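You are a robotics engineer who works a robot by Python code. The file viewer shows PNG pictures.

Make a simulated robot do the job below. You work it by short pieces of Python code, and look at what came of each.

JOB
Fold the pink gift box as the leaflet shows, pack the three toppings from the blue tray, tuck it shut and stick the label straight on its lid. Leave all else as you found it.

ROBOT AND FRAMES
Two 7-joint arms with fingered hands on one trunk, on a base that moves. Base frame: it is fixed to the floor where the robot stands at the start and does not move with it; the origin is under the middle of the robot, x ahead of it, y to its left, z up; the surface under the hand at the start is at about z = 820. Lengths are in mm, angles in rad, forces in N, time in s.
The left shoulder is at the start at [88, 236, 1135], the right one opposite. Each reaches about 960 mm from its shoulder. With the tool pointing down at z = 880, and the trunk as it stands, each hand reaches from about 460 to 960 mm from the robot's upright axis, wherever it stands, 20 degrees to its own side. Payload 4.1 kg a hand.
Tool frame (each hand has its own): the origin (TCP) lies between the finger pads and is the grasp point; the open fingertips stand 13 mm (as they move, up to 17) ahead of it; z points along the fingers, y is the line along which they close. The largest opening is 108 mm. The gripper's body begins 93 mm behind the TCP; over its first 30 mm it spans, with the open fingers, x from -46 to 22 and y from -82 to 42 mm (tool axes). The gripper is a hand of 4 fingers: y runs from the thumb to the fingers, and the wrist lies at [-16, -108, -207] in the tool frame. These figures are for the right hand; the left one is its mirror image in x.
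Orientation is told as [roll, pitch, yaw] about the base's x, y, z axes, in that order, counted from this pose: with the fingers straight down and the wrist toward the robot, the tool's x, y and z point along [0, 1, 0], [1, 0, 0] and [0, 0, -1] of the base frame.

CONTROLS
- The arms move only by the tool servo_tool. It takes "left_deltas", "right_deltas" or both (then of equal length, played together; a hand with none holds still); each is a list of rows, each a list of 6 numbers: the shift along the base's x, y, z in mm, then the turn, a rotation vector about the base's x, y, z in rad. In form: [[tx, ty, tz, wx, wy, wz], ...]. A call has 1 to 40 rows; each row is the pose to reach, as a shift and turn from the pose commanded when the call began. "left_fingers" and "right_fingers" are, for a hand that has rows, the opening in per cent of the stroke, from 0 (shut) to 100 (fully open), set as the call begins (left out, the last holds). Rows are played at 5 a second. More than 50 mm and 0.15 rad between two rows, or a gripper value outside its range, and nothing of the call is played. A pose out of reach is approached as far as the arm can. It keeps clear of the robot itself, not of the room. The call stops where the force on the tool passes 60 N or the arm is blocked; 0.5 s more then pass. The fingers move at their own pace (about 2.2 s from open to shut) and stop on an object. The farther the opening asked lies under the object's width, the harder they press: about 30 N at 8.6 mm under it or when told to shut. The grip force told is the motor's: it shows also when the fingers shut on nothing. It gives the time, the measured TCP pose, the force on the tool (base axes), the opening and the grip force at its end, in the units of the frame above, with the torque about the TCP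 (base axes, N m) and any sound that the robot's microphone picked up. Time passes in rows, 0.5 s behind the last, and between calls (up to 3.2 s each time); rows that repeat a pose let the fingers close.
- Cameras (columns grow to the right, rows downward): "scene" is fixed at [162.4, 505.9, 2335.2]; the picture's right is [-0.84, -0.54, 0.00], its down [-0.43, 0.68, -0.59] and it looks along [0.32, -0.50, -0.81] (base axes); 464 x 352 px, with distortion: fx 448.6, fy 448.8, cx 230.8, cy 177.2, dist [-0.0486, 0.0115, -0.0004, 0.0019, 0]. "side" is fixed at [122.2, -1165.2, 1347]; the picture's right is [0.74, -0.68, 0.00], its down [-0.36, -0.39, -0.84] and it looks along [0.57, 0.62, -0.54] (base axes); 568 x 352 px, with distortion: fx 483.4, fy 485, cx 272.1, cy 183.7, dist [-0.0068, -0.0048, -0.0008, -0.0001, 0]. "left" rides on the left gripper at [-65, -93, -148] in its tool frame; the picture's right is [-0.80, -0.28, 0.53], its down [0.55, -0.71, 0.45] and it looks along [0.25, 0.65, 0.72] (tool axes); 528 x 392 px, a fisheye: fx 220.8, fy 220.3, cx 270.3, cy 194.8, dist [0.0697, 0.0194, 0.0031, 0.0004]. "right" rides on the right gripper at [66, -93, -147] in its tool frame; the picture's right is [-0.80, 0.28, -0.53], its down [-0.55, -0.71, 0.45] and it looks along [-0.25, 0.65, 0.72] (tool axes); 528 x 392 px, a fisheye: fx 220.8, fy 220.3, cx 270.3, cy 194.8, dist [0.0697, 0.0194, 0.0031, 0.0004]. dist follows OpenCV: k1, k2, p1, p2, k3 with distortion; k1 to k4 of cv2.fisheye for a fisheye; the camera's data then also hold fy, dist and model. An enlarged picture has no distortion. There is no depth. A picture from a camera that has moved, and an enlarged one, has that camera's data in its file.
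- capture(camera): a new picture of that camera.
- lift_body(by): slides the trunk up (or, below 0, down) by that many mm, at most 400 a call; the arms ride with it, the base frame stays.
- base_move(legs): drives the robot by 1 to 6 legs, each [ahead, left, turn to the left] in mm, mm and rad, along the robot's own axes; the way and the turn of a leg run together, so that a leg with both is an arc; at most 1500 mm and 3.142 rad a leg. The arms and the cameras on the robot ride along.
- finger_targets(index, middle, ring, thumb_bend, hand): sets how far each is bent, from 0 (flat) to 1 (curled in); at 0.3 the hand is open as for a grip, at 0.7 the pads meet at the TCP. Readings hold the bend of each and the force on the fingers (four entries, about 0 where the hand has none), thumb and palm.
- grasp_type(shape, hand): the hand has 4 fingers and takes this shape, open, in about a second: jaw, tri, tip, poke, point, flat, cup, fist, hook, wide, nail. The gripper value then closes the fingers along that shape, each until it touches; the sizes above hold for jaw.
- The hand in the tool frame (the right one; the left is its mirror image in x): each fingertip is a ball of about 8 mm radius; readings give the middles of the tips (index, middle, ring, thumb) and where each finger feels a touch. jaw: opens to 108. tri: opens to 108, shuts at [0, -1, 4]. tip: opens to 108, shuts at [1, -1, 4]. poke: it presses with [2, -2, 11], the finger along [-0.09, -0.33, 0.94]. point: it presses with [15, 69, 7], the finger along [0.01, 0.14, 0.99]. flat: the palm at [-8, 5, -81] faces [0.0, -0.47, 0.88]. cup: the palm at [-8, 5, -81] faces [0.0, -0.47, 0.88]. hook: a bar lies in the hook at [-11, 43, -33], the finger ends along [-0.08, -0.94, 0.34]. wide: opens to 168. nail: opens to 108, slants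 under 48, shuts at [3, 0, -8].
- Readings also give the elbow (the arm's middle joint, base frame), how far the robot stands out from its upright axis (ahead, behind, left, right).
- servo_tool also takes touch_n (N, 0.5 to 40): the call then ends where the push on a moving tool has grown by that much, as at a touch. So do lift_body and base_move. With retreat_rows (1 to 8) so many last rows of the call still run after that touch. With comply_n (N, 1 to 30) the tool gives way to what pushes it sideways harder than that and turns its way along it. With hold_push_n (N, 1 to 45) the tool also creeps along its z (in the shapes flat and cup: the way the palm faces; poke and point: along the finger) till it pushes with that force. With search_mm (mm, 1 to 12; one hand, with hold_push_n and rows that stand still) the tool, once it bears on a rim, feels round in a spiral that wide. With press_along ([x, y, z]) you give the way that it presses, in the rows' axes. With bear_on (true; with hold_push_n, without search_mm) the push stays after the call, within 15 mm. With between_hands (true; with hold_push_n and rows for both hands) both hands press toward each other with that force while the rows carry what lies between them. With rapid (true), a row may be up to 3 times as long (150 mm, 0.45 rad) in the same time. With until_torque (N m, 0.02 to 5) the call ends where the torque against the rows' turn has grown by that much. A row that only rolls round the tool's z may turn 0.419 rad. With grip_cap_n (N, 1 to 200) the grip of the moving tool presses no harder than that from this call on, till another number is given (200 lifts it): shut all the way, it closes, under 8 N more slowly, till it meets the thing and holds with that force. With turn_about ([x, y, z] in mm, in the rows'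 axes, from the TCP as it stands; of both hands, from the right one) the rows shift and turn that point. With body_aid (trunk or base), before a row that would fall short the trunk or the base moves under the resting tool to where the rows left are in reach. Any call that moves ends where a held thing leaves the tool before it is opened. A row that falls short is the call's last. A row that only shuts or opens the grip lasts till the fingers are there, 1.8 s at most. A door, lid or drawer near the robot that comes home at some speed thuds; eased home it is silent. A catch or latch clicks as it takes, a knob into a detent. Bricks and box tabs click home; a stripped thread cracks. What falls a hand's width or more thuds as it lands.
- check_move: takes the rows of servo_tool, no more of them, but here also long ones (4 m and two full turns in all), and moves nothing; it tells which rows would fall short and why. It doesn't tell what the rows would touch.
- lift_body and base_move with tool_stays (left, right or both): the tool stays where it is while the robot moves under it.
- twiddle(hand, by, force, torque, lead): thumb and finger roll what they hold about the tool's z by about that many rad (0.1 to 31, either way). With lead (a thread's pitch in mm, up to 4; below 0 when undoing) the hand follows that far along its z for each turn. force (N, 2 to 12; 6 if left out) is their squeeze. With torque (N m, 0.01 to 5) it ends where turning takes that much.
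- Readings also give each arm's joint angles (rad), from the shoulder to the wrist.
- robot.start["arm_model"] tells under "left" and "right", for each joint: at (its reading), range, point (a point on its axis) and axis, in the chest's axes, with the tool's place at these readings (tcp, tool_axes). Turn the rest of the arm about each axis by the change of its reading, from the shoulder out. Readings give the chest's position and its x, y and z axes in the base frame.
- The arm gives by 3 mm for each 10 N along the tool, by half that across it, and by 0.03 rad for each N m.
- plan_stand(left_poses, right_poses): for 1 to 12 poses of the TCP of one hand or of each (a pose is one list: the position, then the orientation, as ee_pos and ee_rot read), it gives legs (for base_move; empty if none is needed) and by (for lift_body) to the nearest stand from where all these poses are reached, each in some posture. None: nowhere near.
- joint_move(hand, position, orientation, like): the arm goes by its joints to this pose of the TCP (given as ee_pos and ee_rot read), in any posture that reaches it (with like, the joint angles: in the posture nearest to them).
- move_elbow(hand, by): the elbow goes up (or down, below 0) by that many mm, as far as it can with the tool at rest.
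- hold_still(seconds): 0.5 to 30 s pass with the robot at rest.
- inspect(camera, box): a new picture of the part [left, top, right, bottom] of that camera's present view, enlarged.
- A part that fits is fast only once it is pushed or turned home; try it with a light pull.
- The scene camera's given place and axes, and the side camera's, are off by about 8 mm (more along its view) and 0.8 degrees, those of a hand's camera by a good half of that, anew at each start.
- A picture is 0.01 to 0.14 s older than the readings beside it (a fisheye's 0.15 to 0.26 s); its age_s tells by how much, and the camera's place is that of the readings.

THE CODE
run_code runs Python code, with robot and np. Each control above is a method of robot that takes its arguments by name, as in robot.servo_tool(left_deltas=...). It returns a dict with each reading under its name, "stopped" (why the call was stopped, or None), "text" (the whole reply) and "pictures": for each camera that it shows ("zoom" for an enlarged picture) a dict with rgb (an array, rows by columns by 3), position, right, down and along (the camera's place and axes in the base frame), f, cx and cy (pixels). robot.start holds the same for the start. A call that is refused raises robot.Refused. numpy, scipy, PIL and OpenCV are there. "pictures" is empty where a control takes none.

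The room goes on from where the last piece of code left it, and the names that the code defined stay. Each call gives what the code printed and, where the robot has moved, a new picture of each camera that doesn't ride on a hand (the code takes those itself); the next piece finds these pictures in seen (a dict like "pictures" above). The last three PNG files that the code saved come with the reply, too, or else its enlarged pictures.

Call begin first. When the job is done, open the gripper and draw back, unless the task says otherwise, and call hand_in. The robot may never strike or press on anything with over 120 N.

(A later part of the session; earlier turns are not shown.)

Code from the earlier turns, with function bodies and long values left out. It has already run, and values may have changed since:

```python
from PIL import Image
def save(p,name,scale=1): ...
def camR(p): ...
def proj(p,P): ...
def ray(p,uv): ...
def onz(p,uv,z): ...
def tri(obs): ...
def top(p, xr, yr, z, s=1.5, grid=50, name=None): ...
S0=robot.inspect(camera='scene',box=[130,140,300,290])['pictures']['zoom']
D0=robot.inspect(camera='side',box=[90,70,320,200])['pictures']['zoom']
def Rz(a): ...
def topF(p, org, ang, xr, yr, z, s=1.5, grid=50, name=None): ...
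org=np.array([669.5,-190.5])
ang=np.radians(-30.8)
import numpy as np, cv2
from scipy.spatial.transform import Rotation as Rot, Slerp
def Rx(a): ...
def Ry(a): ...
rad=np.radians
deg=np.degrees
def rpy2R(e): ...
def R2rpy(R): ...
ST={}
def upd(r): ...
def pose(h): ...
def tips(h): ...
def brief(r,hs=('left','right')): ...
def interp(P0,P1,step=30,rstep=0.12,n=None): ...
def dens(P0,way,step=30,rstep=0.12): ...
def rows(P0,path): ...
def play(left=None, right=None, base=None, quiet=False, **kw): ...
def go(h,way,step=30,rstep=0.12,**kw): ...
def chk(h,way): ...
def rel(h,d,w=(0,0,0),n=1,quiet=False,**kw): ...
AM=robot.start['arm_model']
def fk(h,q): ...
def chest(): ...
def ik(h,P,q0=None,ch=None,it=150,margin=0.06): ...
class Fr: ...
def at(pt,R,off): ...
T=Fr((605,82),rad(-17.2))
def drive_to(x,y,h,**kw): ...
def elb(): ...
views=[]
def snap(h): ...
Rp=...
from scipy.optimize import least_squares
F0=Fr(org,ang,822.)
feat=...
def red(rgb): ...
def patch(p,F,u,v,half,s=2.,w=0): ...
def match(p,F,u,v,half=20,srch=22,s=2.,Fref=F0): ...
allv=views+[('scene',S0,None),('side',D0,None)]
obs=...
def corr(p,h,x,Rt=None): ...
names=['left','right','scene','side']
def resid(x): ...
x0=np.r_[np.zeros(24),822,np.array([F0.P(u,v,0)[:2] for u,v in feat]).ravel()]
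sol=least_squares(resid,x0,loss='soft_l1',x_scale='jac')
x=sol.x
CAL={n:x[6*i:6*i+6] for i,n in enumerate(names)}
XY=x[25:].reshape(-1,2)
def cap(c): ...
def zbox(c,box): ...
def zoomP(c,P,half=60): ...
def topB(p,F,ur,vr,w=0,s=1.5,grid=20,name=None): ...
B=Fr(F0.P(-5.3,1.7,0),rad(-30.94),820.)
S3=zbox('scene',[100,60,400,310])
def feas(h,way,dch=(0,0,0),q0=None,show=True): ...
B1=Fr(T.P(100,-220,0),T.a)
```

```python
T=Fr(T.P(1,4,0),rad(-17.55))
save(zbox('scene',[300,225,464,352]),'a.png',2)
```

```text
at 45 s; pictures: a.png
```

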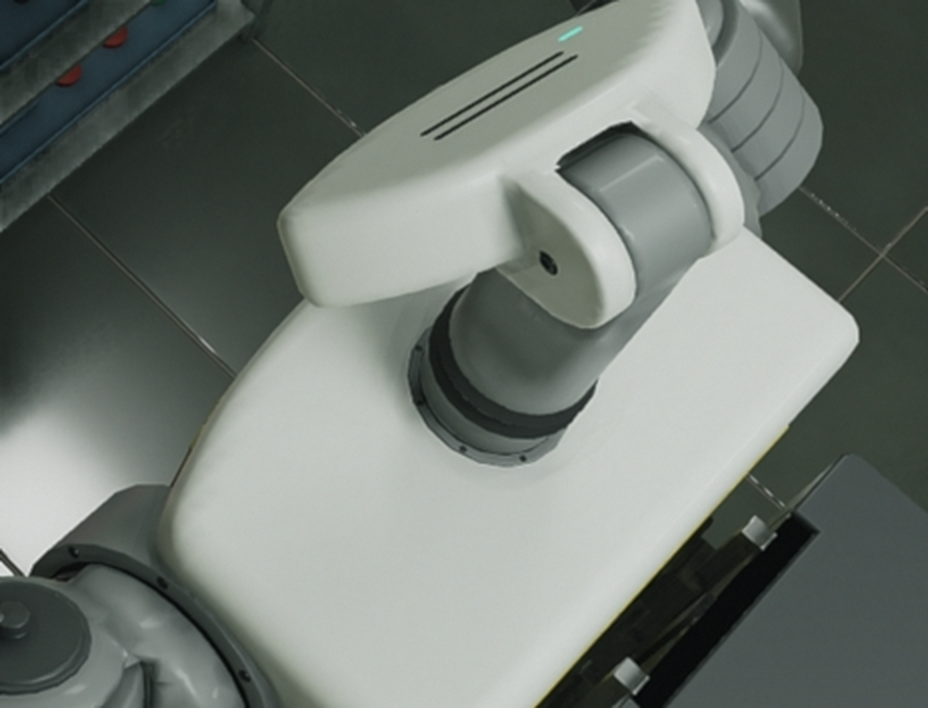

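```python
p=T.P(-618,-245,0); r=drive_to(p[0],p[1],T.a)
Rl=B.ori(-65,-1)
feas('left',[(B.P(25,0,120),Rl),(B.P(25,0,14),Rl)])
r=go('left',[(B.P(25,0,120),Rl),(B.P(25,0,30),Rl)],step=35)
r=rel('left',(0,0,-25),n=12,touch_n=3)
print(B.inv(tips('left')).round(1), r['text'][-400:])
```

```text
None [-57.7, 41.1, -0.301] [662.0, 289.0, 616.0, 616.0]
  l [162.0, -247.0, 120.0] err 0 elbow [-147.0, 25.0, 361.0] wrist [156.0, -135.0, 325.0] q [1.37, 0.42, -1.14, 0.93, 1.81, -1.04, -0.74]
  l [162.0, -247.0, 14.0] err 0 elbow [-158.0, -24.0, 309.0] wrist [155.0, -135.0, 219.0] q [1.27, 0.25, -1.12, 0.65, 1.8, -0.98, -0.97]
t=50.0 stop=None
 l p=[688.8, -201.4, 849.8] rpy=[0.0, -0.9, -96.0] F=[0.9, -1.0, -0.7] M=[0.0, -0.02, 0.0] w=107.6 ff=[0.1, 0.0, 0.0, 0.0, 0.0, 0.1]
 r p=[419.5, -342.1, 1020.2] rpy=[0.2, 0.3, -2.8] F=[-0.4, 0.4, 0.0] M=[0.0, -0.01, -0.02] w=105.8 ff=[0.0, 0.0, 0.0, 0.0, 0.1, 0.0]
  left joints allow a turn about the tool's z of: [0.0, -2.443]
  stops so far: 1
t=52.3 stop=stopped in row 9 (left hand): the force on the tool changed by as much as was asked; the commanded pose now lies on the row's line, as far along as the tool got
 l p=[689.7, -202.2, 833.3] rpy=[0.0, -1.0, -96.0] F=[0.2, 0.7, 0.2] M=[-0.04, -0.02, -0.02] w=108.1 ff=[0.0, 0.4, 0.0, 0.0, 0.0, 0.0]
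 r p=[419.7, -342.5, 1019.9] rpy=[0.2, 0.3, -2.8] F=[0.4, -0.1, 0.3] M=[-0.01, 0.0, 0.0] w=105.8 ff=[0.1, 0.0, 0.0, 0.0, 0.1, 0.0]
  left_touch: [None, [13.5, 64.1, 13.2], None, None]
  left joints allow a turn about the tool's z of: [0.0, -2.443]
  stops so far: 1
  stopped in row 9 (left hand): the force on the tool changed by as much as was asked; the commanded pose now lies on the row's line, as far along as the tool got
[[ 46.1 -60.3   9.7]
 [ 64.3 -53.3  10.7]
 [ 79.7 -46.3  14.8]
 [  9.1  56.8  10.2]] 8.0, 212.0]
robot x, y, heading: [-57.7, 41.1, -0.301]
stands out: [836.0, 289.0, 315.0, 618.0]
chest position: [-50.7, 33.1, 1219.9]
chest axes: [[0.9536, -0.3012, -0.0046], [0.3012, 0.9536, 0.0012], [0.004, -0.0026, 1.0]]
stops so far: 1
stopped in row 9 (left hand): the force on the tool changed by as much as was asked; the commanded pose now lies on the row's line, as far along as the tool got
at 52 s; pictures: scene, side
```

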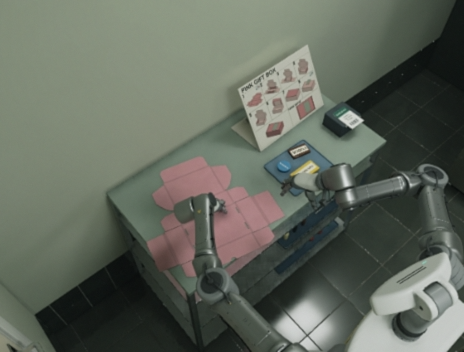

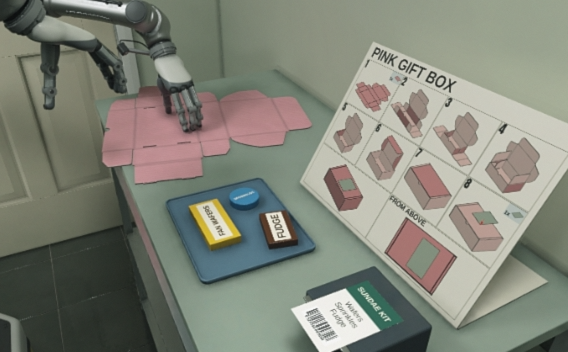

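```python
r=rel('left',(0,0,-3),n=3); print(B.inv(tips('left')).round(1))
def slide_path(h,Fa,Fb,n,P0=None):
    p,R=P0 if P0 else pose(h); loc=Fa.inv(p); Rl=Fa.R.T@R; out=[]
    for i in range(1,n+1):
        s=i/n; F=Fr(Fa.o+(Fb.o-Fa.o)*s,Fa.a+(Fb.a-Fa.a)*s); out.append((F.P(loc),F.R@Rl))
    return out
B1=Fr(T.P(100,-220,0),T.a)
```

```text
t=53.4 stop=None
 l p=[688.8, -200.9, 833.9] rpy=[0.1, -1.4, -95.9] F=[0.6, -0.3, 5.5] M=[-0.2, -0.07, 0.01] w=107.7 ff=[0.0, 4.3, 0.1, 0.0, 1.3, 0.1]
 r p=[419.5, -342.4, 1020.0] rpy=[0.2, 0.3, -2.8] F=[0.5, -0.1, 0.4] M=[-0.02, -0.01, 0.01] w=105.8 ff=[0.1, 0.1, 0.0, 0.1, 0.0, 0.0]
  left_touch: [None, [10.9, 63.2, 13.0], None, [7.5, -62.2, 8.6]]
  left joints allow a turn about the tool's z of: [0.0, -2.443]
  stops so far: 1
[[ 44.7 -59.6  10.7]
 [ 62.9 -52.6  11.8]
 [ 78.3 -45.6  15.9]
 [  7.6  57.4  10.4]]
at 53 s; pictures: scene, side
```

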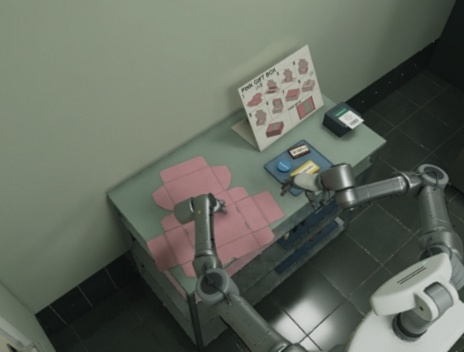

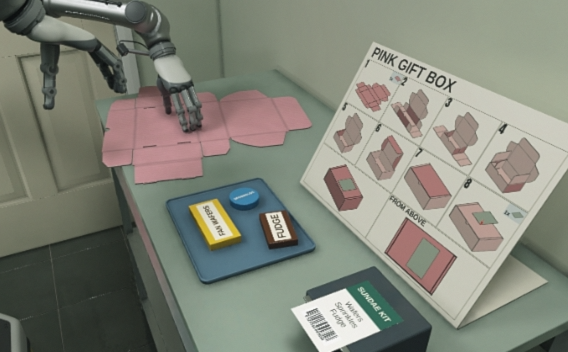

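```python
r=play(left=slide_path('left',B,B1,14))
S=zbox('scene',[120,140,310,300]); topB(S,B1,(-170,380),(-290,290),1,s=1.6,grid=20,name='a.png')
topB(cap('right'),B1,(-170,380),(-290,290),1,s=1.6,grid=20,name='b.png')
```

```text
t=56.8 stop=None
 l p=[660.3, -164.9, 833.5] rpy=[0.2, -1.3, -82.9] F=[1.2, -1.5, 5.9] M=[-0.18, -0.1, 0.01] w=105.4 ff=[0.0, 4.2, 0.0, 0.0, 1.4, 0.1]
 r p=[419.3, -342.5, 1019.7] rpy=[0.2, 0.3, -2.8] F=[-1.4, -0.2, -0.2] M=[-0.03, -0.02, -0.03] w=105.8 ff=[0.0, 0.0, 0.0, 0.0, 0.0, 0.1]
  left_touch: [None, [10.3, 64.1, 12.2], None, [6.1, -60.8, 8.3]]
  left joints allow a turn about the tool's z of: [0.524, -2.618]
  stops so far: 1
at 57 s; pictures: scene, side, a.png, b.png
```

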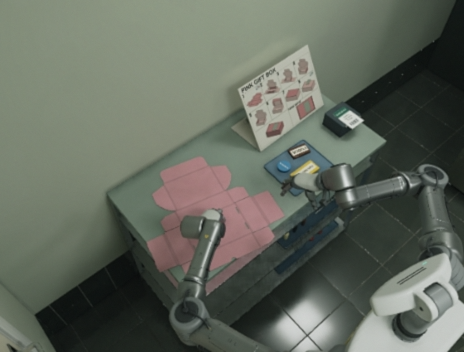

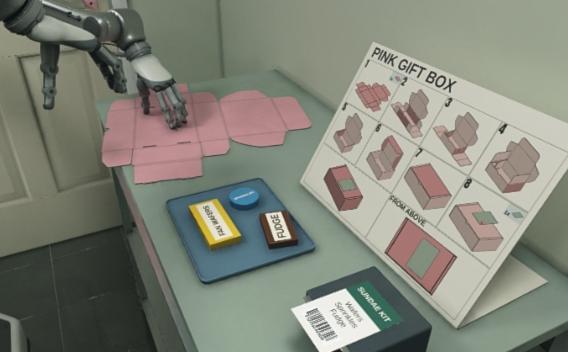

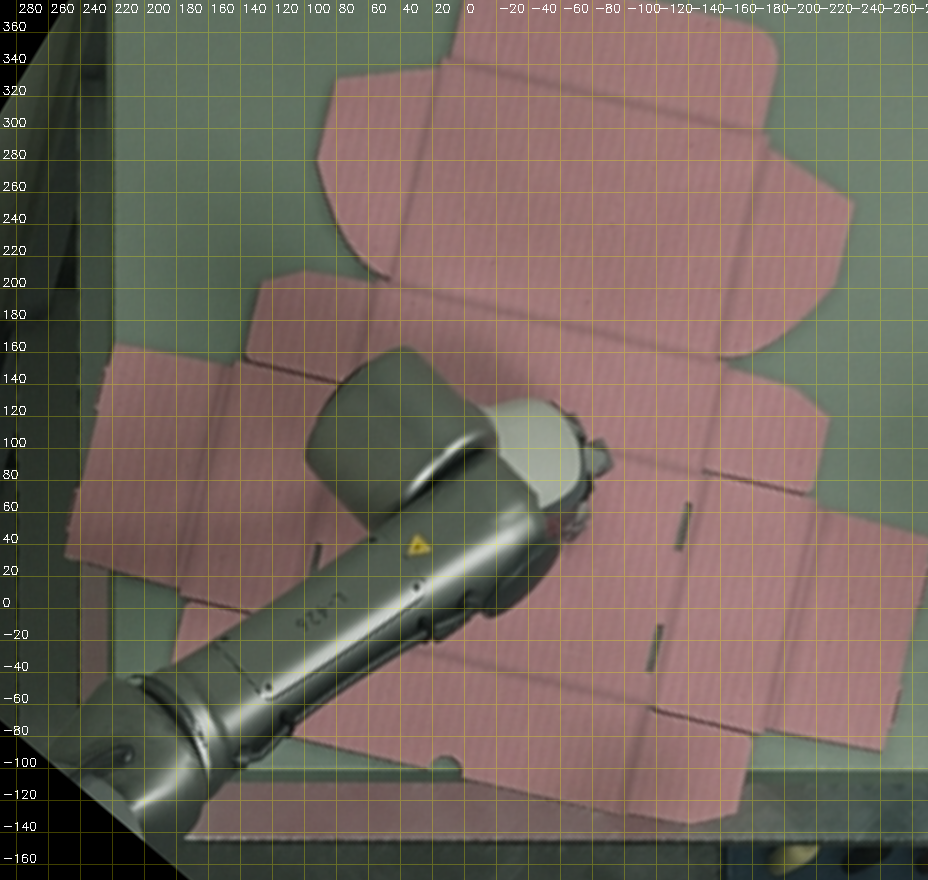

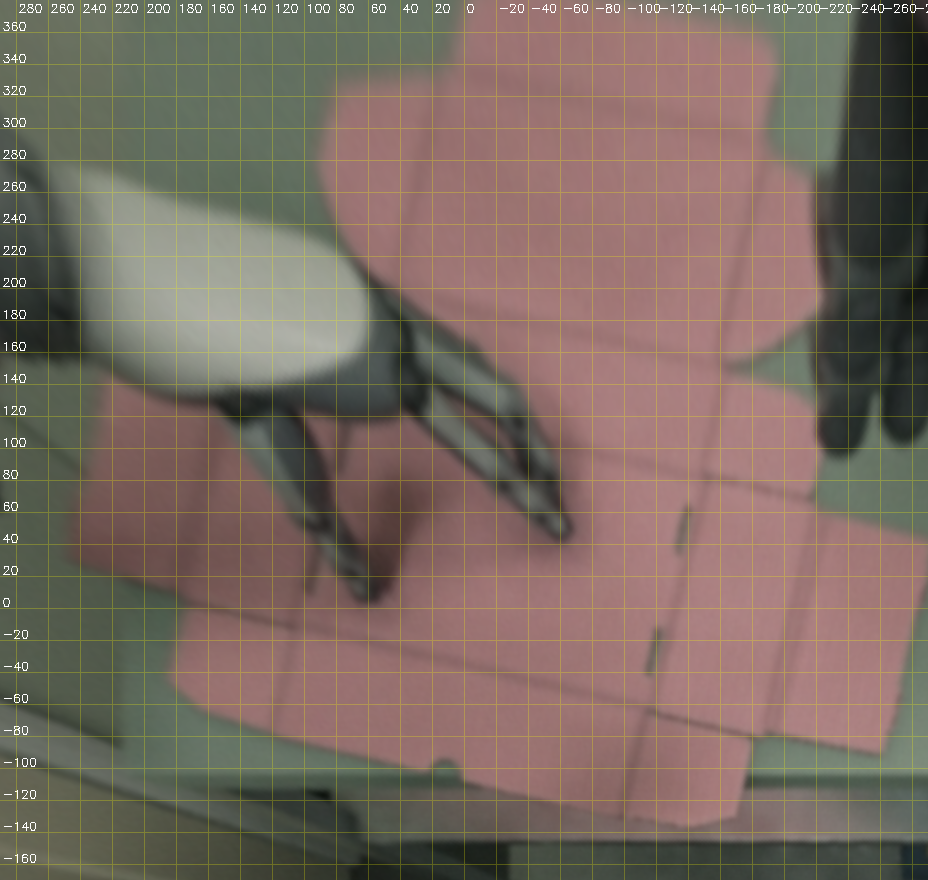

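```python
r=rel('left',(0,0,25),n=2,quiet=True)
r=upd(robot.grasp_type(shape='wide',hand='left')); r=upd(robot.hold_still(seconds=1)); print(r['left_fingertips'],r['left_bend'],r['left_grip_width'])
save(zoomP('side',pose('left')[0]+[0,0,30],55),'a.png',1.5)
save(zbox('left',[180,90,420,380]),'b.png',1.5)
```

```text
[[-9.4, 91.1, -19.1], [8.8, 90.8, -19.1], [28.6, 92.2, -23.1], [10.3, -89.9, -16.1]] [0.12, 0.14, 0.1, 0.0] 165.8
at 59 s; pictures: scene, side, a.png, b.png
```

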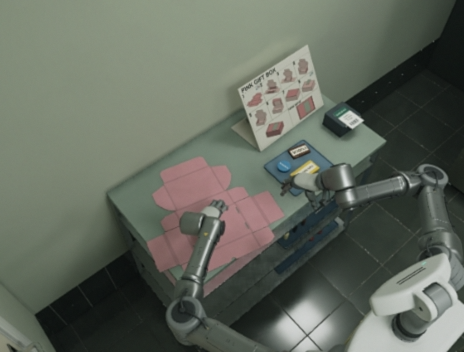

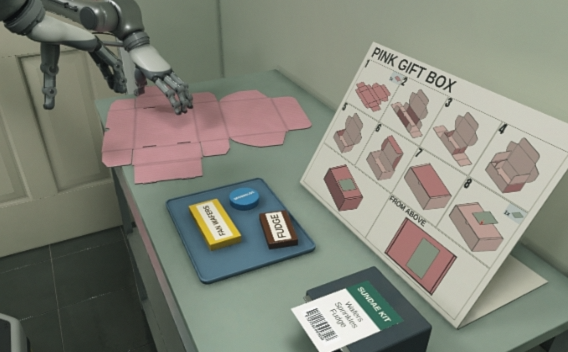

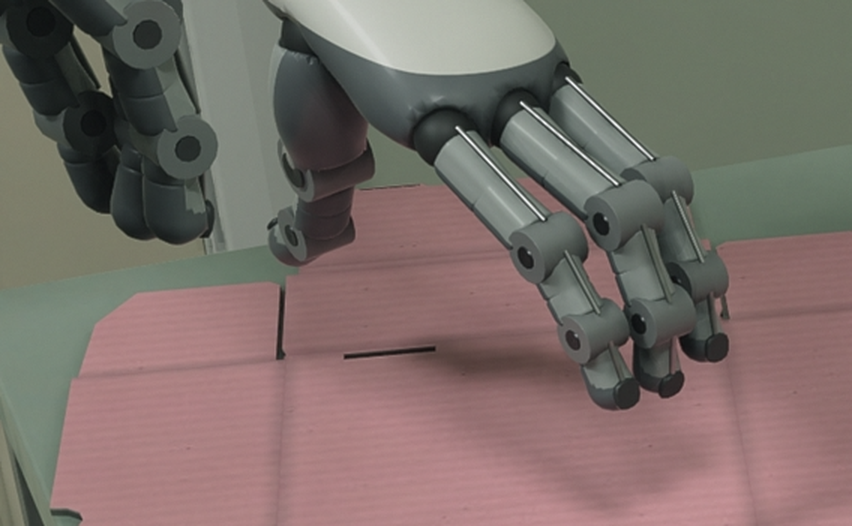

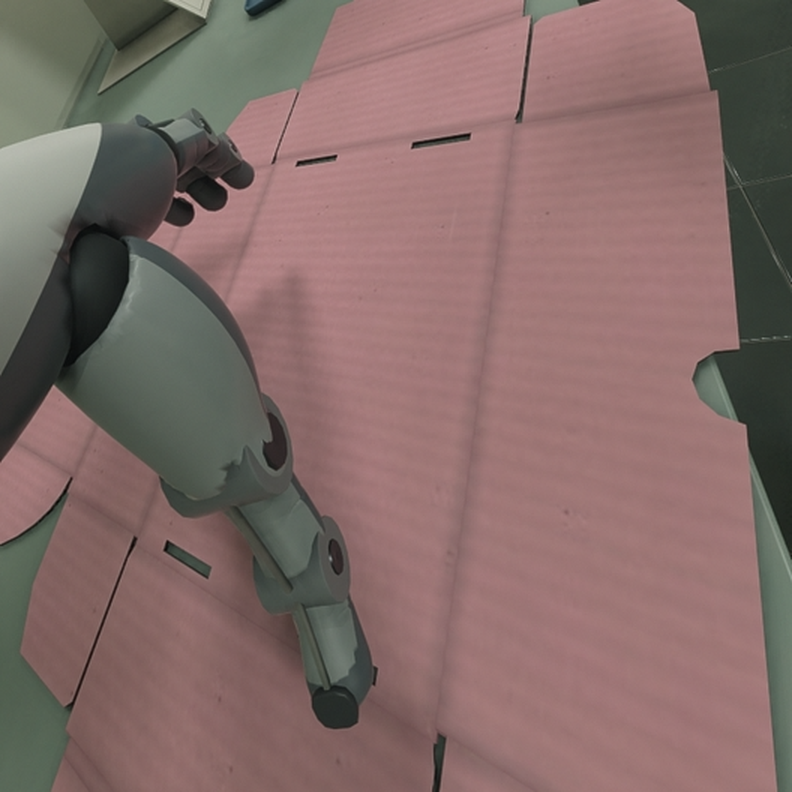

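```python
Rl=B.ori(-62,1)
r=go('left',[(B.P(-3,0,5),Rl)],step=20,quiet=True); print(B.inv(tips('left')).round(1))
r=rel('left',(0,0,-20),n=10,touch_n=3)
r=rel('left',(0,0,-3),n=3); print(B.inv(tips('left')).round(1))
```

```text
[[ 31.9 -86.9  20.1]
 [ 47.9 -78.1  20.2]
 [ 66.  -70.1  24.2]
 [-35.7  82.2  20. ]]
t=62.5 stop=stopped in row 8 (left hand): the force on the tool changed by as much as was asked; the commanded pose now lies on the row's line, as far along as the tool got
 l p=[663.3, -185.1, 813.0] rpy=[0.2, 0.8, -92.8] F=[-0.9, 0.4, 2.1] M=[-0.07, -0.04, -0.05] w=167.1 ff=[0.1, 1.3, 0.0, 0.0, 0.6, 0.0]
 r p=[420.3, -343.0, 1020.2] rpy=[0.2, 0.3, -2.8] F=[-0.4, -0.6, 0.5] M=[-0.02, 0.02, -0.02] w=105.8 ff=[0.1, 0.1, 0.0, 0.0, 0.0, 0.0]
  left_touch: [None, [11.2, 97.3, -11.5], None, [9.9, -90.2, -8.5]]
  left joints allow a turn about the tool's z of: [0.175, -2.443]
  stops so far: 1
  stopped in row 8 (left hand): the force on the tool changed by as much as was asked; the commanded pose now lies on the row's line, as far along as the tool got
t=63.6 stop=None
 l p=[663.7, -186.5, 811.9] rpy=[0.1, 0.7, -92.8] F=[0.0, -0.1, 5.3] M=[-0.23, -0.03, 0.02] w=167.7 ff=[0.0, 3.7, 0.0, 0.0, 1.3, 0.1]
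 r p=[420.1, -343.0, 1020.4] rpy=[0.2, 0.3, -2.8] F=[-0.1, 0.2, -0.2] M=[0.04, -0.02, -0.02] w=105.8 ff=[0.0, 0.1, 0.0, 0.0, 0.0, 0.1]
  left_touch: [None, [9.8, 95.9, -11.8], None, [9.9, -89.5, -9.1]]
  left joints allow a turn about the tool's z of: [0.175, -2.443]
  stops so far: 1
[[ 33.1 -86.2   9.8]
 [ 49.6 -77.4  10.3]
 [ 67.1 -69.3  13.9]
 [-34.8  83.1  10.7]]
at 64 s; pictures: scene, side
```

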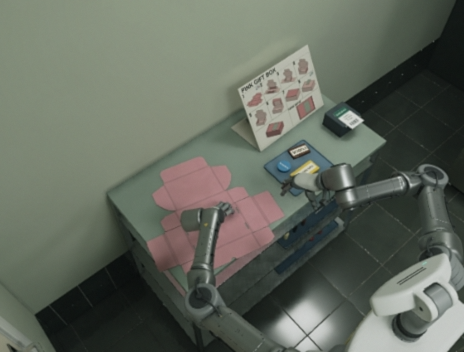

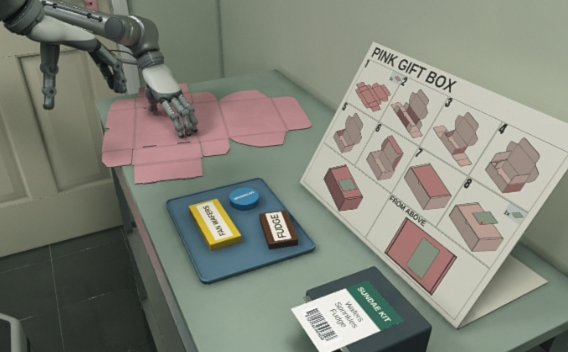

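```python
r=rel('left',(0,0,20),n=2,quiet=True)
r=upd(robot.finger_targets(index=0.04,middle=0.02,ring=0.02,hand='left')); r=upd(robot.hold_still(seconds=0.5)); ft=np.array(r['left_fingertips']); print(ft,r['left_bend'])
print(np.degrees(np.arctan2(ft[3,2]-ft[:3,2],ft[:3,1]-ft[3,1])))
```

```text
[[-11.5  98.9 -21. ]
 [ 10.8 107.8 -15.1]
 [ 33.4 102.6 -23.2]
 [  9.7 -89.8 -16.2]] [0.04, 0.05, 0.02, 0.0]
[ 1.45713009 -0.31895094  2.08364674]
at 66 s; pictures: scene, side
```

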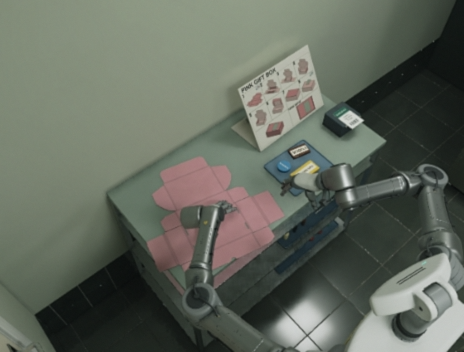

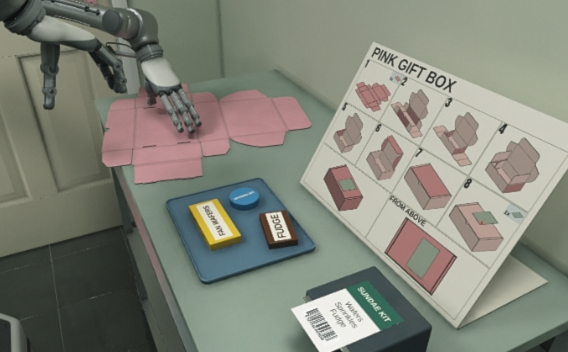

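```python
Rl=B.ori(-62,-1)
r=go('left',[(B.P(-8,6,3),Rl)],step=20,quiet=True); print(B.inv(tips('left')).round(1))
r=rel('left',(0,0,-20),n=10,touch_n=3,quiet=True)
r=rel('left',(0,0,-3),n=3); print(B.inv(tips('left')).round(1), r['left_fingertips'])
r=play(left=slide_path('left',B,B1,14))
S=zbox('scene',[120,140,310,300]); topB(S,B1,(-170,380),(-290,290),1,s=1.6,grid=20,name='a.png')
```

```text
[[ 27.2 -84.6  26. ]
 [ 53.7 -86.5  23.5]
 [ 68.7 -67.1  28.6]
 [-41.2  92.4  17.8]]
t=69.6 stop=None
 l p=[664.3, -176.2, 813.2] rpy=[0.3, -0.4, -93.3] F=[-0.2, 1.6, 4.3] M=[0.44, -0.04, 0.13] w=176.6 ff=[0.1, 0.0, 0.0, 0.0, 4.7, 0.0]
 r p=[419.8, -343.8, 1020.8] rpy=[0.2, 0.3, -2.8] F=[-0.3, 0.1, 0.0] M=[0.03, 0.01, 0.01] w=105.8 ff=[0.0, 0.0, 0.0, 0.0, 0.0, 0.0]
  left_touch: [None, None, None, [10.2, -91.2, -9.6]]
  left joints allow a turn about the tool's z of: [0.349, -2.618]
  stops so far: 1
[[ 29.  -85.   14.8]
 [ 55.4 -86.7  12.1]
 [ 70.5 -67.4  17.3]
 [-38.9  93.9   9.8]] [[-11.5, 98.9, -21.0], [11.1, 112.7, -18.1], [33.4, 102.6, -23.2], [11.2, -91.1, -17.2]]
t=72.8 stop=None
 l p=[631.2, -145.7, 813.5] rpy=[0.1, -0.6, -79.9] F=[0.8, 0.1, 4.6] M=[0.32, 0.06, -0.09] w=176.6 ff=[0.1, 0.1, 0.1, 0.1, 3.7, 0.1]
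 r p=[420.1, -343.6, 1020.8] rpy=[0.2, 0.3, -2.8] F=[-0.5, 0.9, 0.3] M=[0.0, 0.04, 0.01] w=105.8 ff=[0.0, 0.0, 0.1, 0.1, 0.0, 0.0]
  left_touch: [None, None, None, [9.9, -90.6, -9.4]]
  left joints allow a turn about the tool's z of: [1.047, -2.793]
  stops so far: 1
at 73 s; pictures: scene, side, a.png
```

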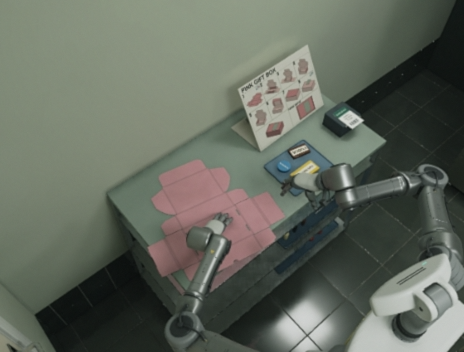

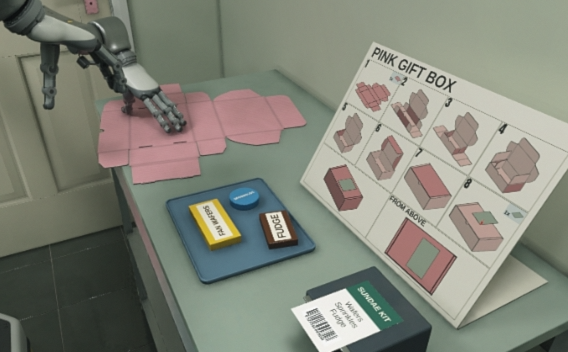

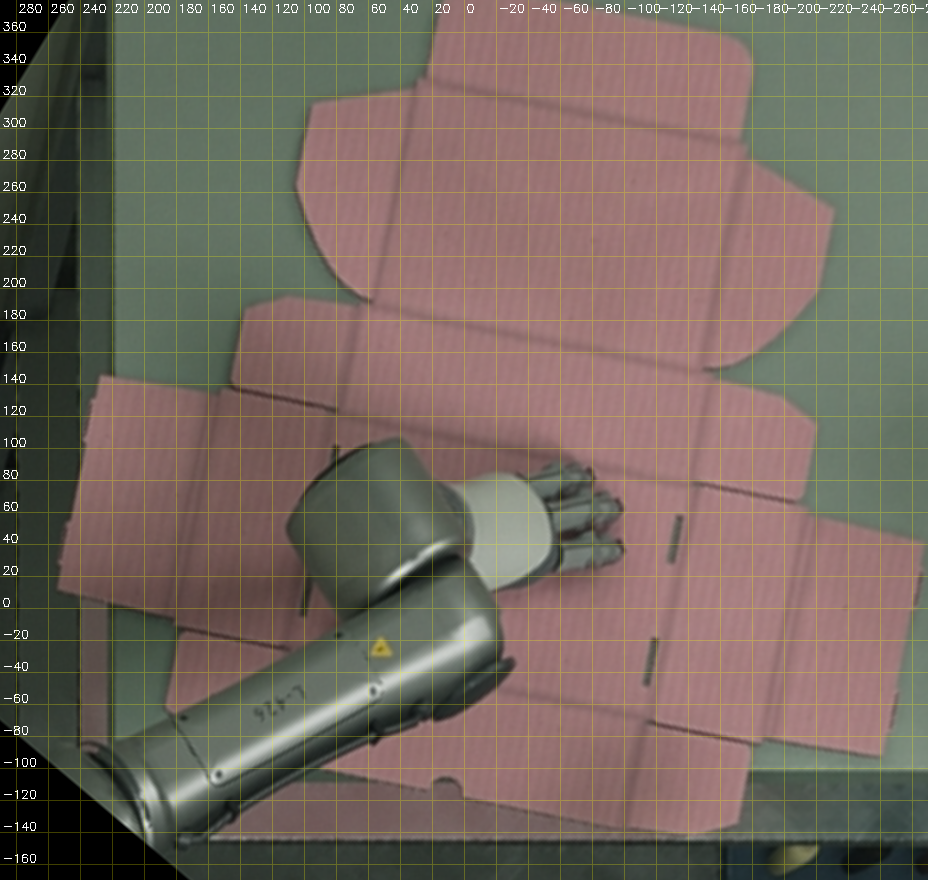

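```python
Fref=Fr(F0.P(-2.3,0.4,0),F0.a,822.)   # true blank frame as seen in the uncorrected S0
featB=[(u+2.3,v-0.4) for u,v in feat]
def locate(p,F,idx=None,srch=25,thr=0.88,show=True):
    for it in range(3):
        Fz=Fr(F.o,F.a,821.2); A=[];Bq=[]
        for j,(u,v) in enumerate(featB):
            if idx is not None and j not in idx: continue
            m=match(p,Fz,u,v,srch=srch if it==0 else 10,Fref=Fref)
            if m and m[1]>(thr-0.06 if it==0 else thr): A.append((u,v)); Bq.append((u+m[2][0],v+m[2][1]))
        A=np.array(A);Bq=np.array(Bq)
        f=lambda x:((A@Rz(x[2])[:2,:2].T+x[:2])-Bq).ravel()
        s=least_squares(f,[0,0,0],loss='cauchy'); F=Fr(F.P(s.x[0],s.x[1],0),F.a+s.x[2])
    if show: print('n',len(A),'med res',np.median(np.abs(s.fun)).round(2),'T:',T.inv(F.o).round(1),'ang',round(deg(F.a-T.a),2))
    return F
B=locate(S,Fr(B1.P(27,-9,0),B1.a-rad(11)))
r=rel('left',(0,0,15),n=2,quiet=True); print(r['left_fingertips'])
Rl=B.ori(-66,1.0)
feas('left',[(B.P(10,10,3),Rl)])
r=go('left',[(B.P(10,10,3),Rl)],step=15,quiet=True); print(B.inv(tips('left')).round(1))
r=rel('left',(0,0,-20),n=10,touch_n=3,quiet=True)
r=rel('left',(0,0,-6),n=3); print(B.inv(tips('left')).round(1), r['left_fingertips'])
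r=upd(robot.grasp_type(shape='flat',hand='right')); r=upd(robot.hold_still(seconds=1.5)); print(r['right_fingertips'])
```

```text
n 23 med res 0.65 T: [ 125.3 -236.3    0. ] ang -11.43
[[-11.5, 98.9, -21.0], [11.1, 112.7, -18.1], [33.4, 102.6, -23.2], [10.3, -90.0, -16.0]]
  l [137.0, -228.0, 3.0] err 1 elbow [-163.0, 36.0, 295.0] wrist [130.0, -123.0, 212.0] q [1.21, 0.4, -1.18, 0.97, 1.71, -0.92, -0.75]
[[ 40.2 -86.7  20.1]
 [ 66.5 -90.1  16.8]
 [ 82.8 -71.9  22.1]
 [-16.5  94.8  18.2]]
t=78.0 stop=None
 l p=[669.2, -173.9, 809.7] rpy=[0.2, 1.7, -94.8] F=[-0.3, 1.1, 7.6] M=[0.37, -0.09, 0.02] w=176.9 ff=[1.1, 0.0, 0.4, 0.1, 6.3, 0.0]
 r p=[420.7, -344.2, 1019.4] rpy=[0.2, 0.3, -2.8] F=[-0.6, 0.0, -0.4] M=[0.0, -0.03, 0.02] w=105.8 ff=[0.0, 0.0, 0.0, 0.0, 0.0, 0.1]
  left_touch: [[-12.3, 100.5, -15.6], None, [34.1, 102.9, -16.0], [11.6, -89.9, -9.5]]
  left joints allow a turn about the tool's z of: [0.175, -2.443]
  stops so far: 1
[[ 40.7 -86.6  10.3]
 [ 68.8 -95.6  13.7]
 [ 83.  -70.6  10. ]
 [-16.7  97.8   9.3]] [[-11.8, 99.8, -23.5], [10.1, 119.5, -27.4], [33.4, 102.6, -23.2], [11.5, -91.7, -16.9]]
[[12.4, 104.9, -26.2], [-12.0, 114.5, -21.4], [-35.1, 105.0, -26.0], [14.8, 53.1, -30.2]]
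at 80 s; pictures: scene, side
```

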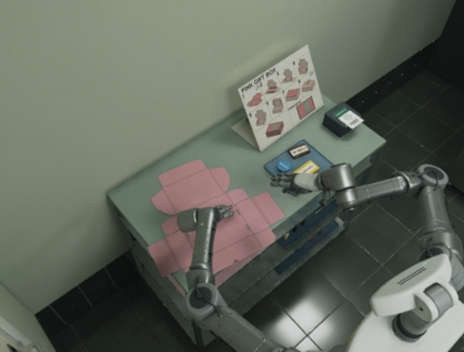

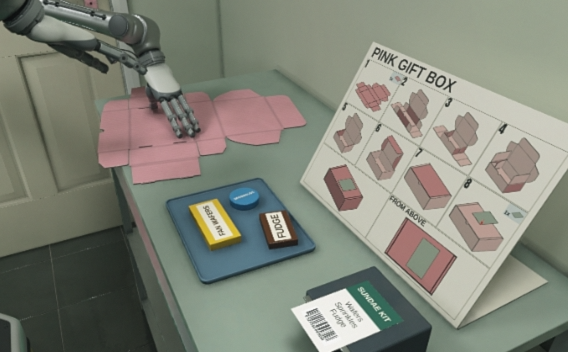

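```python
p,R=pose('left'); ax=-R[:,0]*-1  # tool x
w=np.cross([0,0,1],R[:,1]); w=w/np.linalg.norm(w)*rad(2.0)
th=tips('left')[3]-p
r=rel('left',(0,0,0),w,n=3,turn_about=th.tolist()); print(r['left_fingertips'])
OFFm=(-12,114.5,-21.4)
Rr=B.ori(20,-5)
# table edge in box frame
for v in(-60,-90,-113): 
    us=np.linspace(-160,-60,101); print(v,us[np.argmin([abs(T.inv(B.P(u,v,0))[0]) for u in us])])
way=[at(B.P(-200,-90,90),Rr,OFFm),at(B.P(-190,-90,-28),Rr,OFFm)]
feas('right',way+[at(B.P(-132,-90,-28),Rr,OFFm),at(B.P(-56,-90,50),Rr,OFFm)]); chk('right',way)
```

```text
t=81.5 stop=None
 l p=[670.2, -175.2, 810.1] rpy=[0.3, 2.3, -94.9] F=[-2.5, 1.6, 11.6] M=[-0.45, 0.02, -0.05] w=177.6 ff=[6.6, 0.0, 1.4, 0.0, 4.1, 0.0]
 r p=[419.6, -342.7, 1020.5] rpy=[0.2, 0.3, -2.8] F=[0.4, -0.2, 0.3] M=[0.03, 0.0, -0.03] w=0.2 ff=[0.0, 0.0, 0.1, 0.1, 0.1, 0.1]
  left_touch: [[-12.4, 100.6, -17.9], None, [35.1, 103.9, -17.6], [10.4, -89.4, -10.9]]
  left joints allow a turn about the tool's z of: [0.175, -2.443]
  stops so far: 1
[[-12.3, 100.9, -22.8], [11.7, 118.7, -26.0], [35.3, 103.6, -24.0], [11.5, -91.7, -16.9]]
-60 -116.0
-90 -110.0
-113 -105.0
  r [-201.0, -290.0, 59.0] err 6 elbow [-480.0, -507.0, 21.0] wrist [-323.0, -325.0, 255.0] q [0.12, 0.13, -0.92, 2.38, -0.37, -1.82, 0.66]
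  r [-191.0, -292.0, -59.0] err 0 elbow [-534.0, -551.0, 21.0] wrist [-313.0, -327.0, 137.0] q [-0.01, 0.24, -0.93, 2.13, -0.39, -1.41, 0.79]
  r [-135.0, -303.0, -59.0] err 0 elbow [-489.0, -554.0, 26.0] wrist [-257.0, -338.0, 137.0] q [0.09, 0.24, -0.84, 2.05, -0.27, -1.38, 0.76]
  r [-60.0, -318.0, 19.0] err 0 elbow [-402.0, -546.0, 47.0] wrist [-182.0, -353.0, 215.0] q [0.31, 0.23, -0.69, 2.06, -0.07, -1.55, 0.68]
right check: every row is in reach
right fingertips at the last pose, as now bent (base frame): [[440.0, -138.0, 795.0], [448.0, -163.0, 791.0], [434.0, -184.0, 795.0], [391.0, -128.0, 795.0]]
at 81 s; pictures: scene, side
```

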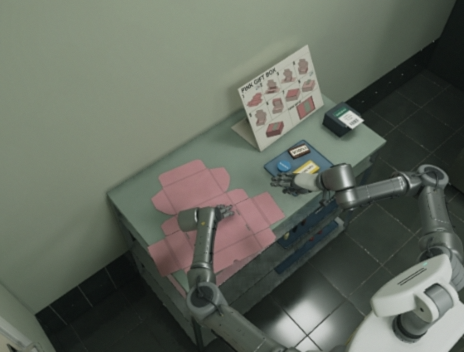

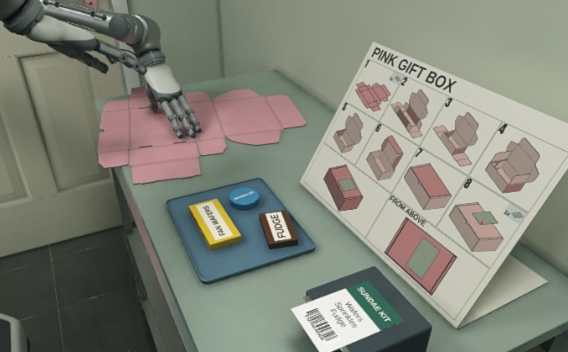

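```python
Rr=B.ori(14,-5)
way=[at(B.P(-150,-150,170),B.ori(20,-5),OFFm),at(B.P(-180,-82,60),Rr,OFFm),at(B.P(-180,-82,-28),Rr,OFFm)]
chk('right',way)
r=go('right',way,step=30); print(B.inv(tips('right')).round(1))
r=go('right',at(B.P(-131,-82,-28),Rr,OFFm),step=8,touch_n=4); print(B.inv(tips('right')).round(1))
save(zoomP('side',B.P(-110,-80,0),70),'a.png',1.5); save(cap('right'),'b.png',1.5)
```

```text
right check: right hand would fall short: row 1 (row 1: joint 4, 6 at its end (1 is at the shoulder); short by 69.0 mm and 0.052 rad; another posture of the arm reaches the last pose; with body_aid the robot looks for a place from which the rows are in reach)
right fingertips at the last pose, as now bent (base frame): [[456.0, -135.0, 795.0], [460.0, -161.0, 791.0], [444.0, -181.0, 795.0], [408.0, -120.0, 795.0]]
t=83.7 stop=None
 l p=[671.0, -174.9, 808.6] rpy=[0.7, 2.5, -94.5] F=[0.8, -0.3, 10.4] M=[-0.18, -0.17, 0.18] w=180.9 ff=[0.2, 2.0, 3.5, 0.0, 5.0, 0.1]
 r p=[376.2, -258.1, 980.4] rpy=[0.0, -2.9, -6.5] F=[-0.1, -0.3, -0.1] M=[0.01, -0.01, 0.02] w=0.2 ff=[0.0, 0.0, 0.0, 0.1, 0.1, 0.0]
  left_touch: [None, [11.8, 118.0, -19.2], [33.9, 104.0, -17.7], [10.1, -89.9, -10.0]]
  right hand out of reach, approached as far as the arm can: row 4 (row 4: joint 4, 6 at its end (1 is at the shoulder); short by 10.0 mm and 0.0 rad)
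  right joints allow a turn about the tool's z of: [0.0, -4.538]
  stops so far: 1
[[-114.4 -154.7  191.8]
 [ -96.  -173.4  187.5]
 [ -96.1 -198.5  191.6]
 [-163.3 -172.3  193.2]]
t=93.0 stop=stopped in row 28 (right hand): the force on the tool changed by as much as was asked; the commanded pose now lies on the row's line, as far along as the tool got
 l p=[670.6, -178.0, 811.4] rpy=[0.6, 1.0, -95.0] F=[-0.3, -0.1, 5.3] M=[-0.09, -0.02, 0.04] w=175.5 ff=[0.0, 2.7, 0.0, 0.0, 2.1, 0.1]
 r p=[393.4, -162.3, 794.7] rpy=[0.2, -5.6, -14.4] F=[0.2, -1.9, 2.8] M=[-0.07, -0.35, -0.07] w=0.2 ff=[0.0, 3.0, 0.0, 0.0, 0.0, 0.0]
  left_touch: [None, [11.1, 113.1, -13.3], None, [10.0, -89.6, -9.6]]
  right_touch: [None, [-11.8, 115.1, -16.5], None, None]
  right joints allow a turn about the tool's z of: [0.873, -5.76]
  stops so far: 1
  stopped in row 28 (right hand): the force on the tool changed by as much as was asked; the commanded pose now lies on the row's line, as far along as the tool got
[[-142.3  -75.9   12.1]
 [-123.5  -96.9    8.6]
 [-129.  -121.9   10.6]
 [-192.   -86.8    9.9]]
at 93 s; pictures: scene, side, a.png, b.png
```

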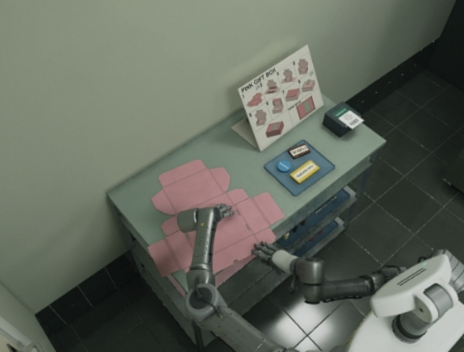

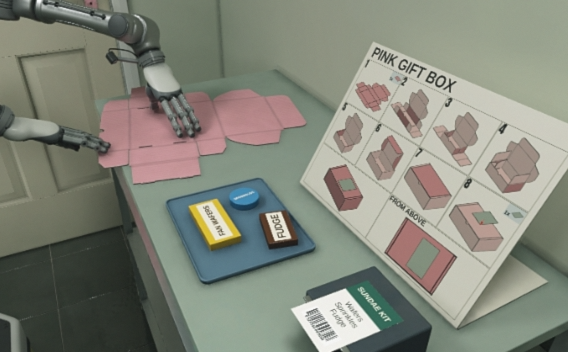

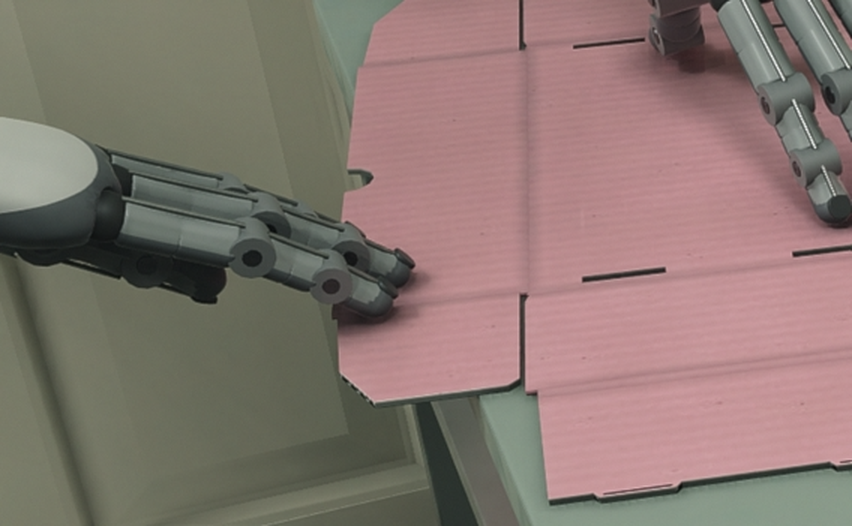

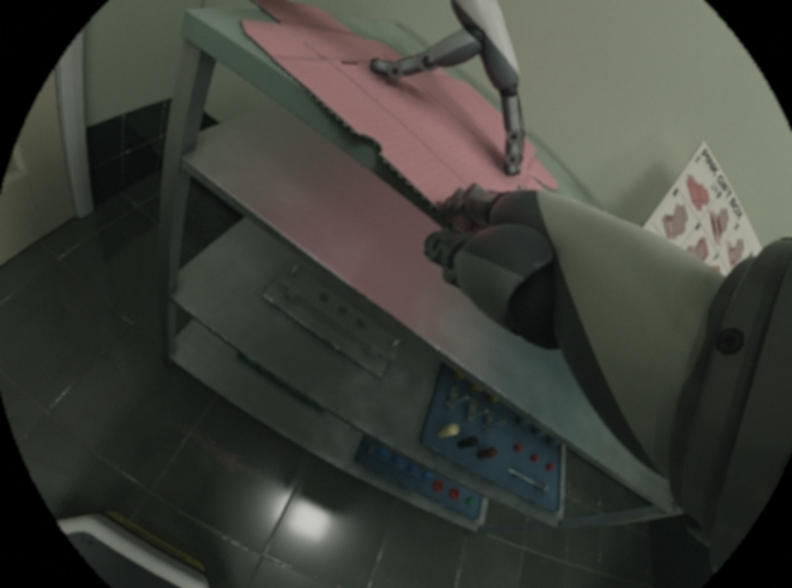

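```python
class Halt(Exception): pass
def G(h,way,step=30,rstep=0.12,tol=8,quiet=True,**kw):
    if isinstance(way,tuple): way=[way]
    r=go(h,way,step,rstep,quiet=True,**kw); e=np.linalg.norm(pose(h)[0]-np.array(way[-1][0]))
    if r['stopped'] or e>tol or 'out of reach' in r['text']:
        brief(r); raise Halt('off by %.1f'%e)
    if not quiet: brief(r)
    return r
def short(r,hs=('left','right'),F=None):
    F=F or B
    print(' | '.join('%s F=%s ff=%s'%(h[0],(F.R.T@np.array(r[h+'_contact_force'])).round(1).tolist(),r[h+'_finger forces']) for h in hs), r['stopped'] or '')
G('right',[at(B.P(-130,-95,28),Rr,OFFm),at(B.P(-178,-82,22),Rr,OFFm),at(B.P(-178,-82,-28),Rr,OFFm)],step=20)
r=G('right',at(B.P(-131,-82,-28),Rr,OFFm),step=8,touch_n=4); print(B.inv(tips('right')).round(1)); short(r)
save(zoomP('side',B.P(-110,-80,0),70),'a.png',1.5)
```

```text
[[-146.8  -59.4  -23.9]
 [-130.   -80.2  -29.7]
 [-133.9 -105.5  -25.2]
 [-196.6  -70.   -25.2]]
l F=[-0.2, -1.0, 4.7] ff=[0.2, 2.9, 0.0, 0.0, 1.9, 0.0] | r F=[1.4, -0.5, -0.2] ff=[0.0, 0.1, 0.0, 0.0, 0.1, 0.0]
at 98 s; pictures: scene, side, a.png
```

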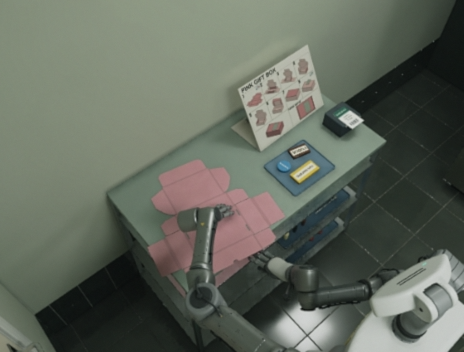

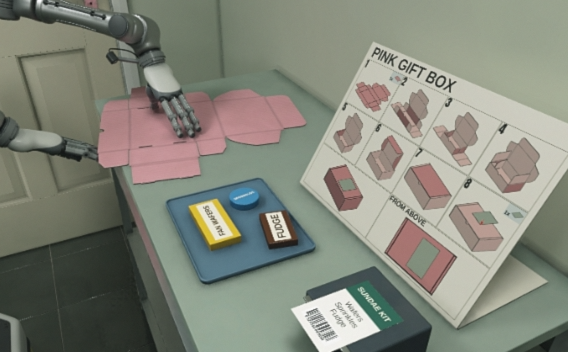

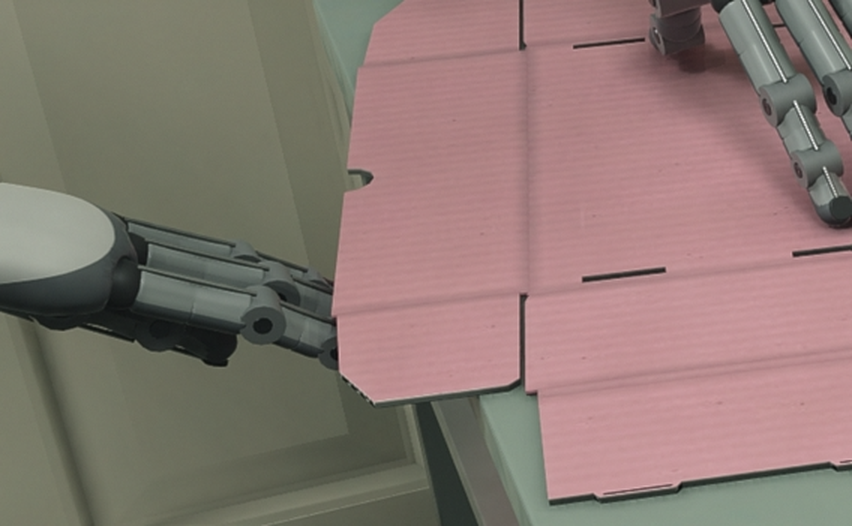

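```python
r=rel('left',(0,0,0),n=6,hold_push_n=12,bear_on=True,quiet=True); short(r)
def front_tip(th,r=50,off=9.5):
    t=rad(th); return np.array([-74.5-r*np.cos(t)-off*np.sin(t), 1+r*np.sin(t)-off*np.cos(t)])
for u,w in[(-130,-10),(-129,5),(-126,15)]:
    r=G('right',at(B.P(u,-82,w),Rr,OFFm),step=5); short(r); print(r.get('right_touch'),r['right_fingertips'][1])
save(zoomP('side',B.P(-80,-80,20),70),'a.png',1.5)
```

```text
l F=[-1.4, 1.1, 13.2] ff=[0.2, 7.0, 0.0, 0.1, 5.9, 0.0] | r F=[-1.0, 0.1, 0.6] ff=[0.0, 0.0, 0.0, 0.0, 0.1, 0.1] 
l F=[-0.4, 0.3, 13.0] ff=[0.2, 7.1, 0.0, 0.0, 6.0, 0.1] | r F=[-0.8, 0.9, -2.2] ff=[0.0, 0.9, 1.5, 0.0, 0.0, 0.0] 
[None, [-13.1, 102.9, -45.3], [-36.2, 96.9, -44.9], None] [-11.8, 113.9, -19.6]
l F=[-1.7, -0.0, 14.2] ff=[0.4, 6.1, 0.0, 0.0, 6.6, 0.0] | r F=[-2.7, -0.8, -2.4] ff=[0.0, 2.7, 0.7, 0.0, 0.0, 0.0] 
[None, [-12.7, 104.2, -44.0], [-36.0, 98.6, -44.4], None] [-12.6, 114.1, -21.2]
l F=[0.9, -0.8, 12.8] ff=[0.4, 5.1, 0.0, 0.0, 7.0, 0.0] | r F=[-1.7, -0.5, -3.1] ff=[0.1, 0.0, 3.3, 0.0, 0.1, 0.0] 
[None, None, [-36.9, 99.0, -42.2], None] [-11.3, 117.2, -23.5]
at 102 s; pictures: scene, side, a.png
```

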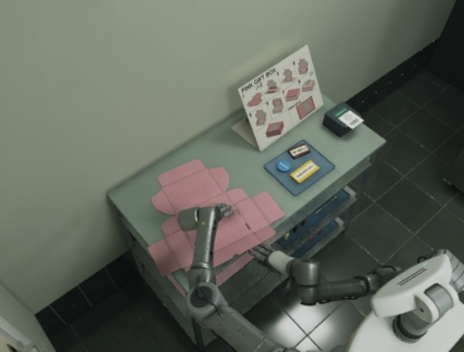

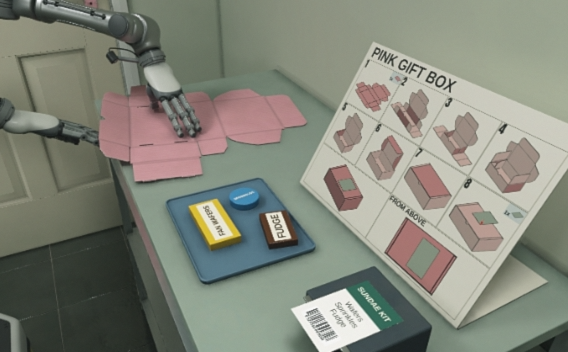

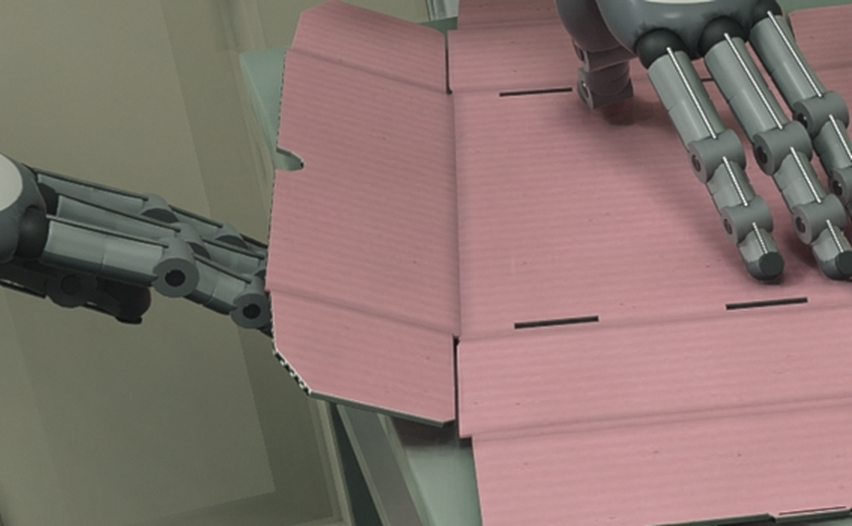

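```python
r=rel('left',(0,0,0),n=4,hold_push_n=18,bear_on=True,quiet=True); short(r)
for th,v in[(40,-78),(55,-70),(70,-60),(90,-50)]:
    u,w=front_tip(th,52)
    r=G('right',at(B.P(u,v,w),Rr,OFFm),step=5); short(r); print(th,r.get('right_touch'),B.inv(tips('right'))[1].round(1))
save(zoomP('side',B.P(-40,-80,20),80),'a.png',1.5); save(cap('left'),'b.png',1.5)
```

```text
l F=[-1.1, -0.1, 16.5] ff=[0.5, 7.8, 0.0, 0.0, 7.8, 0.0] | r F=[-1.3, -0.7, -3.0] ff=[0.1, 2.5, 1.4, 0.0, 0.0, 0.0] 
l F=[1.7, 0.5, 16.0] ff=[1.9, 6.7, 0.0, 0.0, 8.3, 0.0] | r F=[-1.4, -1.4, -3.0] ff=[0.0, 3.0, 1.3, 0.0, 0.0, 0.0] 
40 [None, [-13.4, 107.8, -40.4], [-36.5, 102.9, -41.9], None] [-120.2  -80.3   26.3]
l F=[2.4, 0.5, 18.9] ff=[1.5, 7.8, 0.0, 0.0, 8.9, 0.0] | r F=[-2.4, -1.9, -4.4] ff=[0.1, 0.0, 4.8, 0.1, 0.1, 0.1] 
55 [None, None, [-40.6, 106.2, -29.3], None] [-115.7  -69.2   32.9]
l F=[2.3, 0.7, 17.9] ff=[1.5, 7.5, 0.0, 0.0, 8.5, 0.0] | r F=[-3.3, -1.8, -4.0] ff=[0.1, 1.7, 2.9, 0.0, 0.0, 0.0] 
70 [None, [-16.8, 122.2, -19.3], [-39.6, 114.3, -27.6], None] [-101.   -58.8   46.6]
l F=[2.7, -0.2, 17.5] ff=[1.5, 7.4, 0.0, 0.1, 8.6, 0.1] | r F=[-3.5, -1.8, 1.0] ff=[0.1, 1.6, 1.7, 0.2, 0.1, 0.1] 
90 [None, [-16.9, 123.8, -19.2], [-41.1, 117.7, -32.0], None] [-84.3 -48.7  55. ]
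at 109 s; pictures: scene, side, a.png, b.png
```

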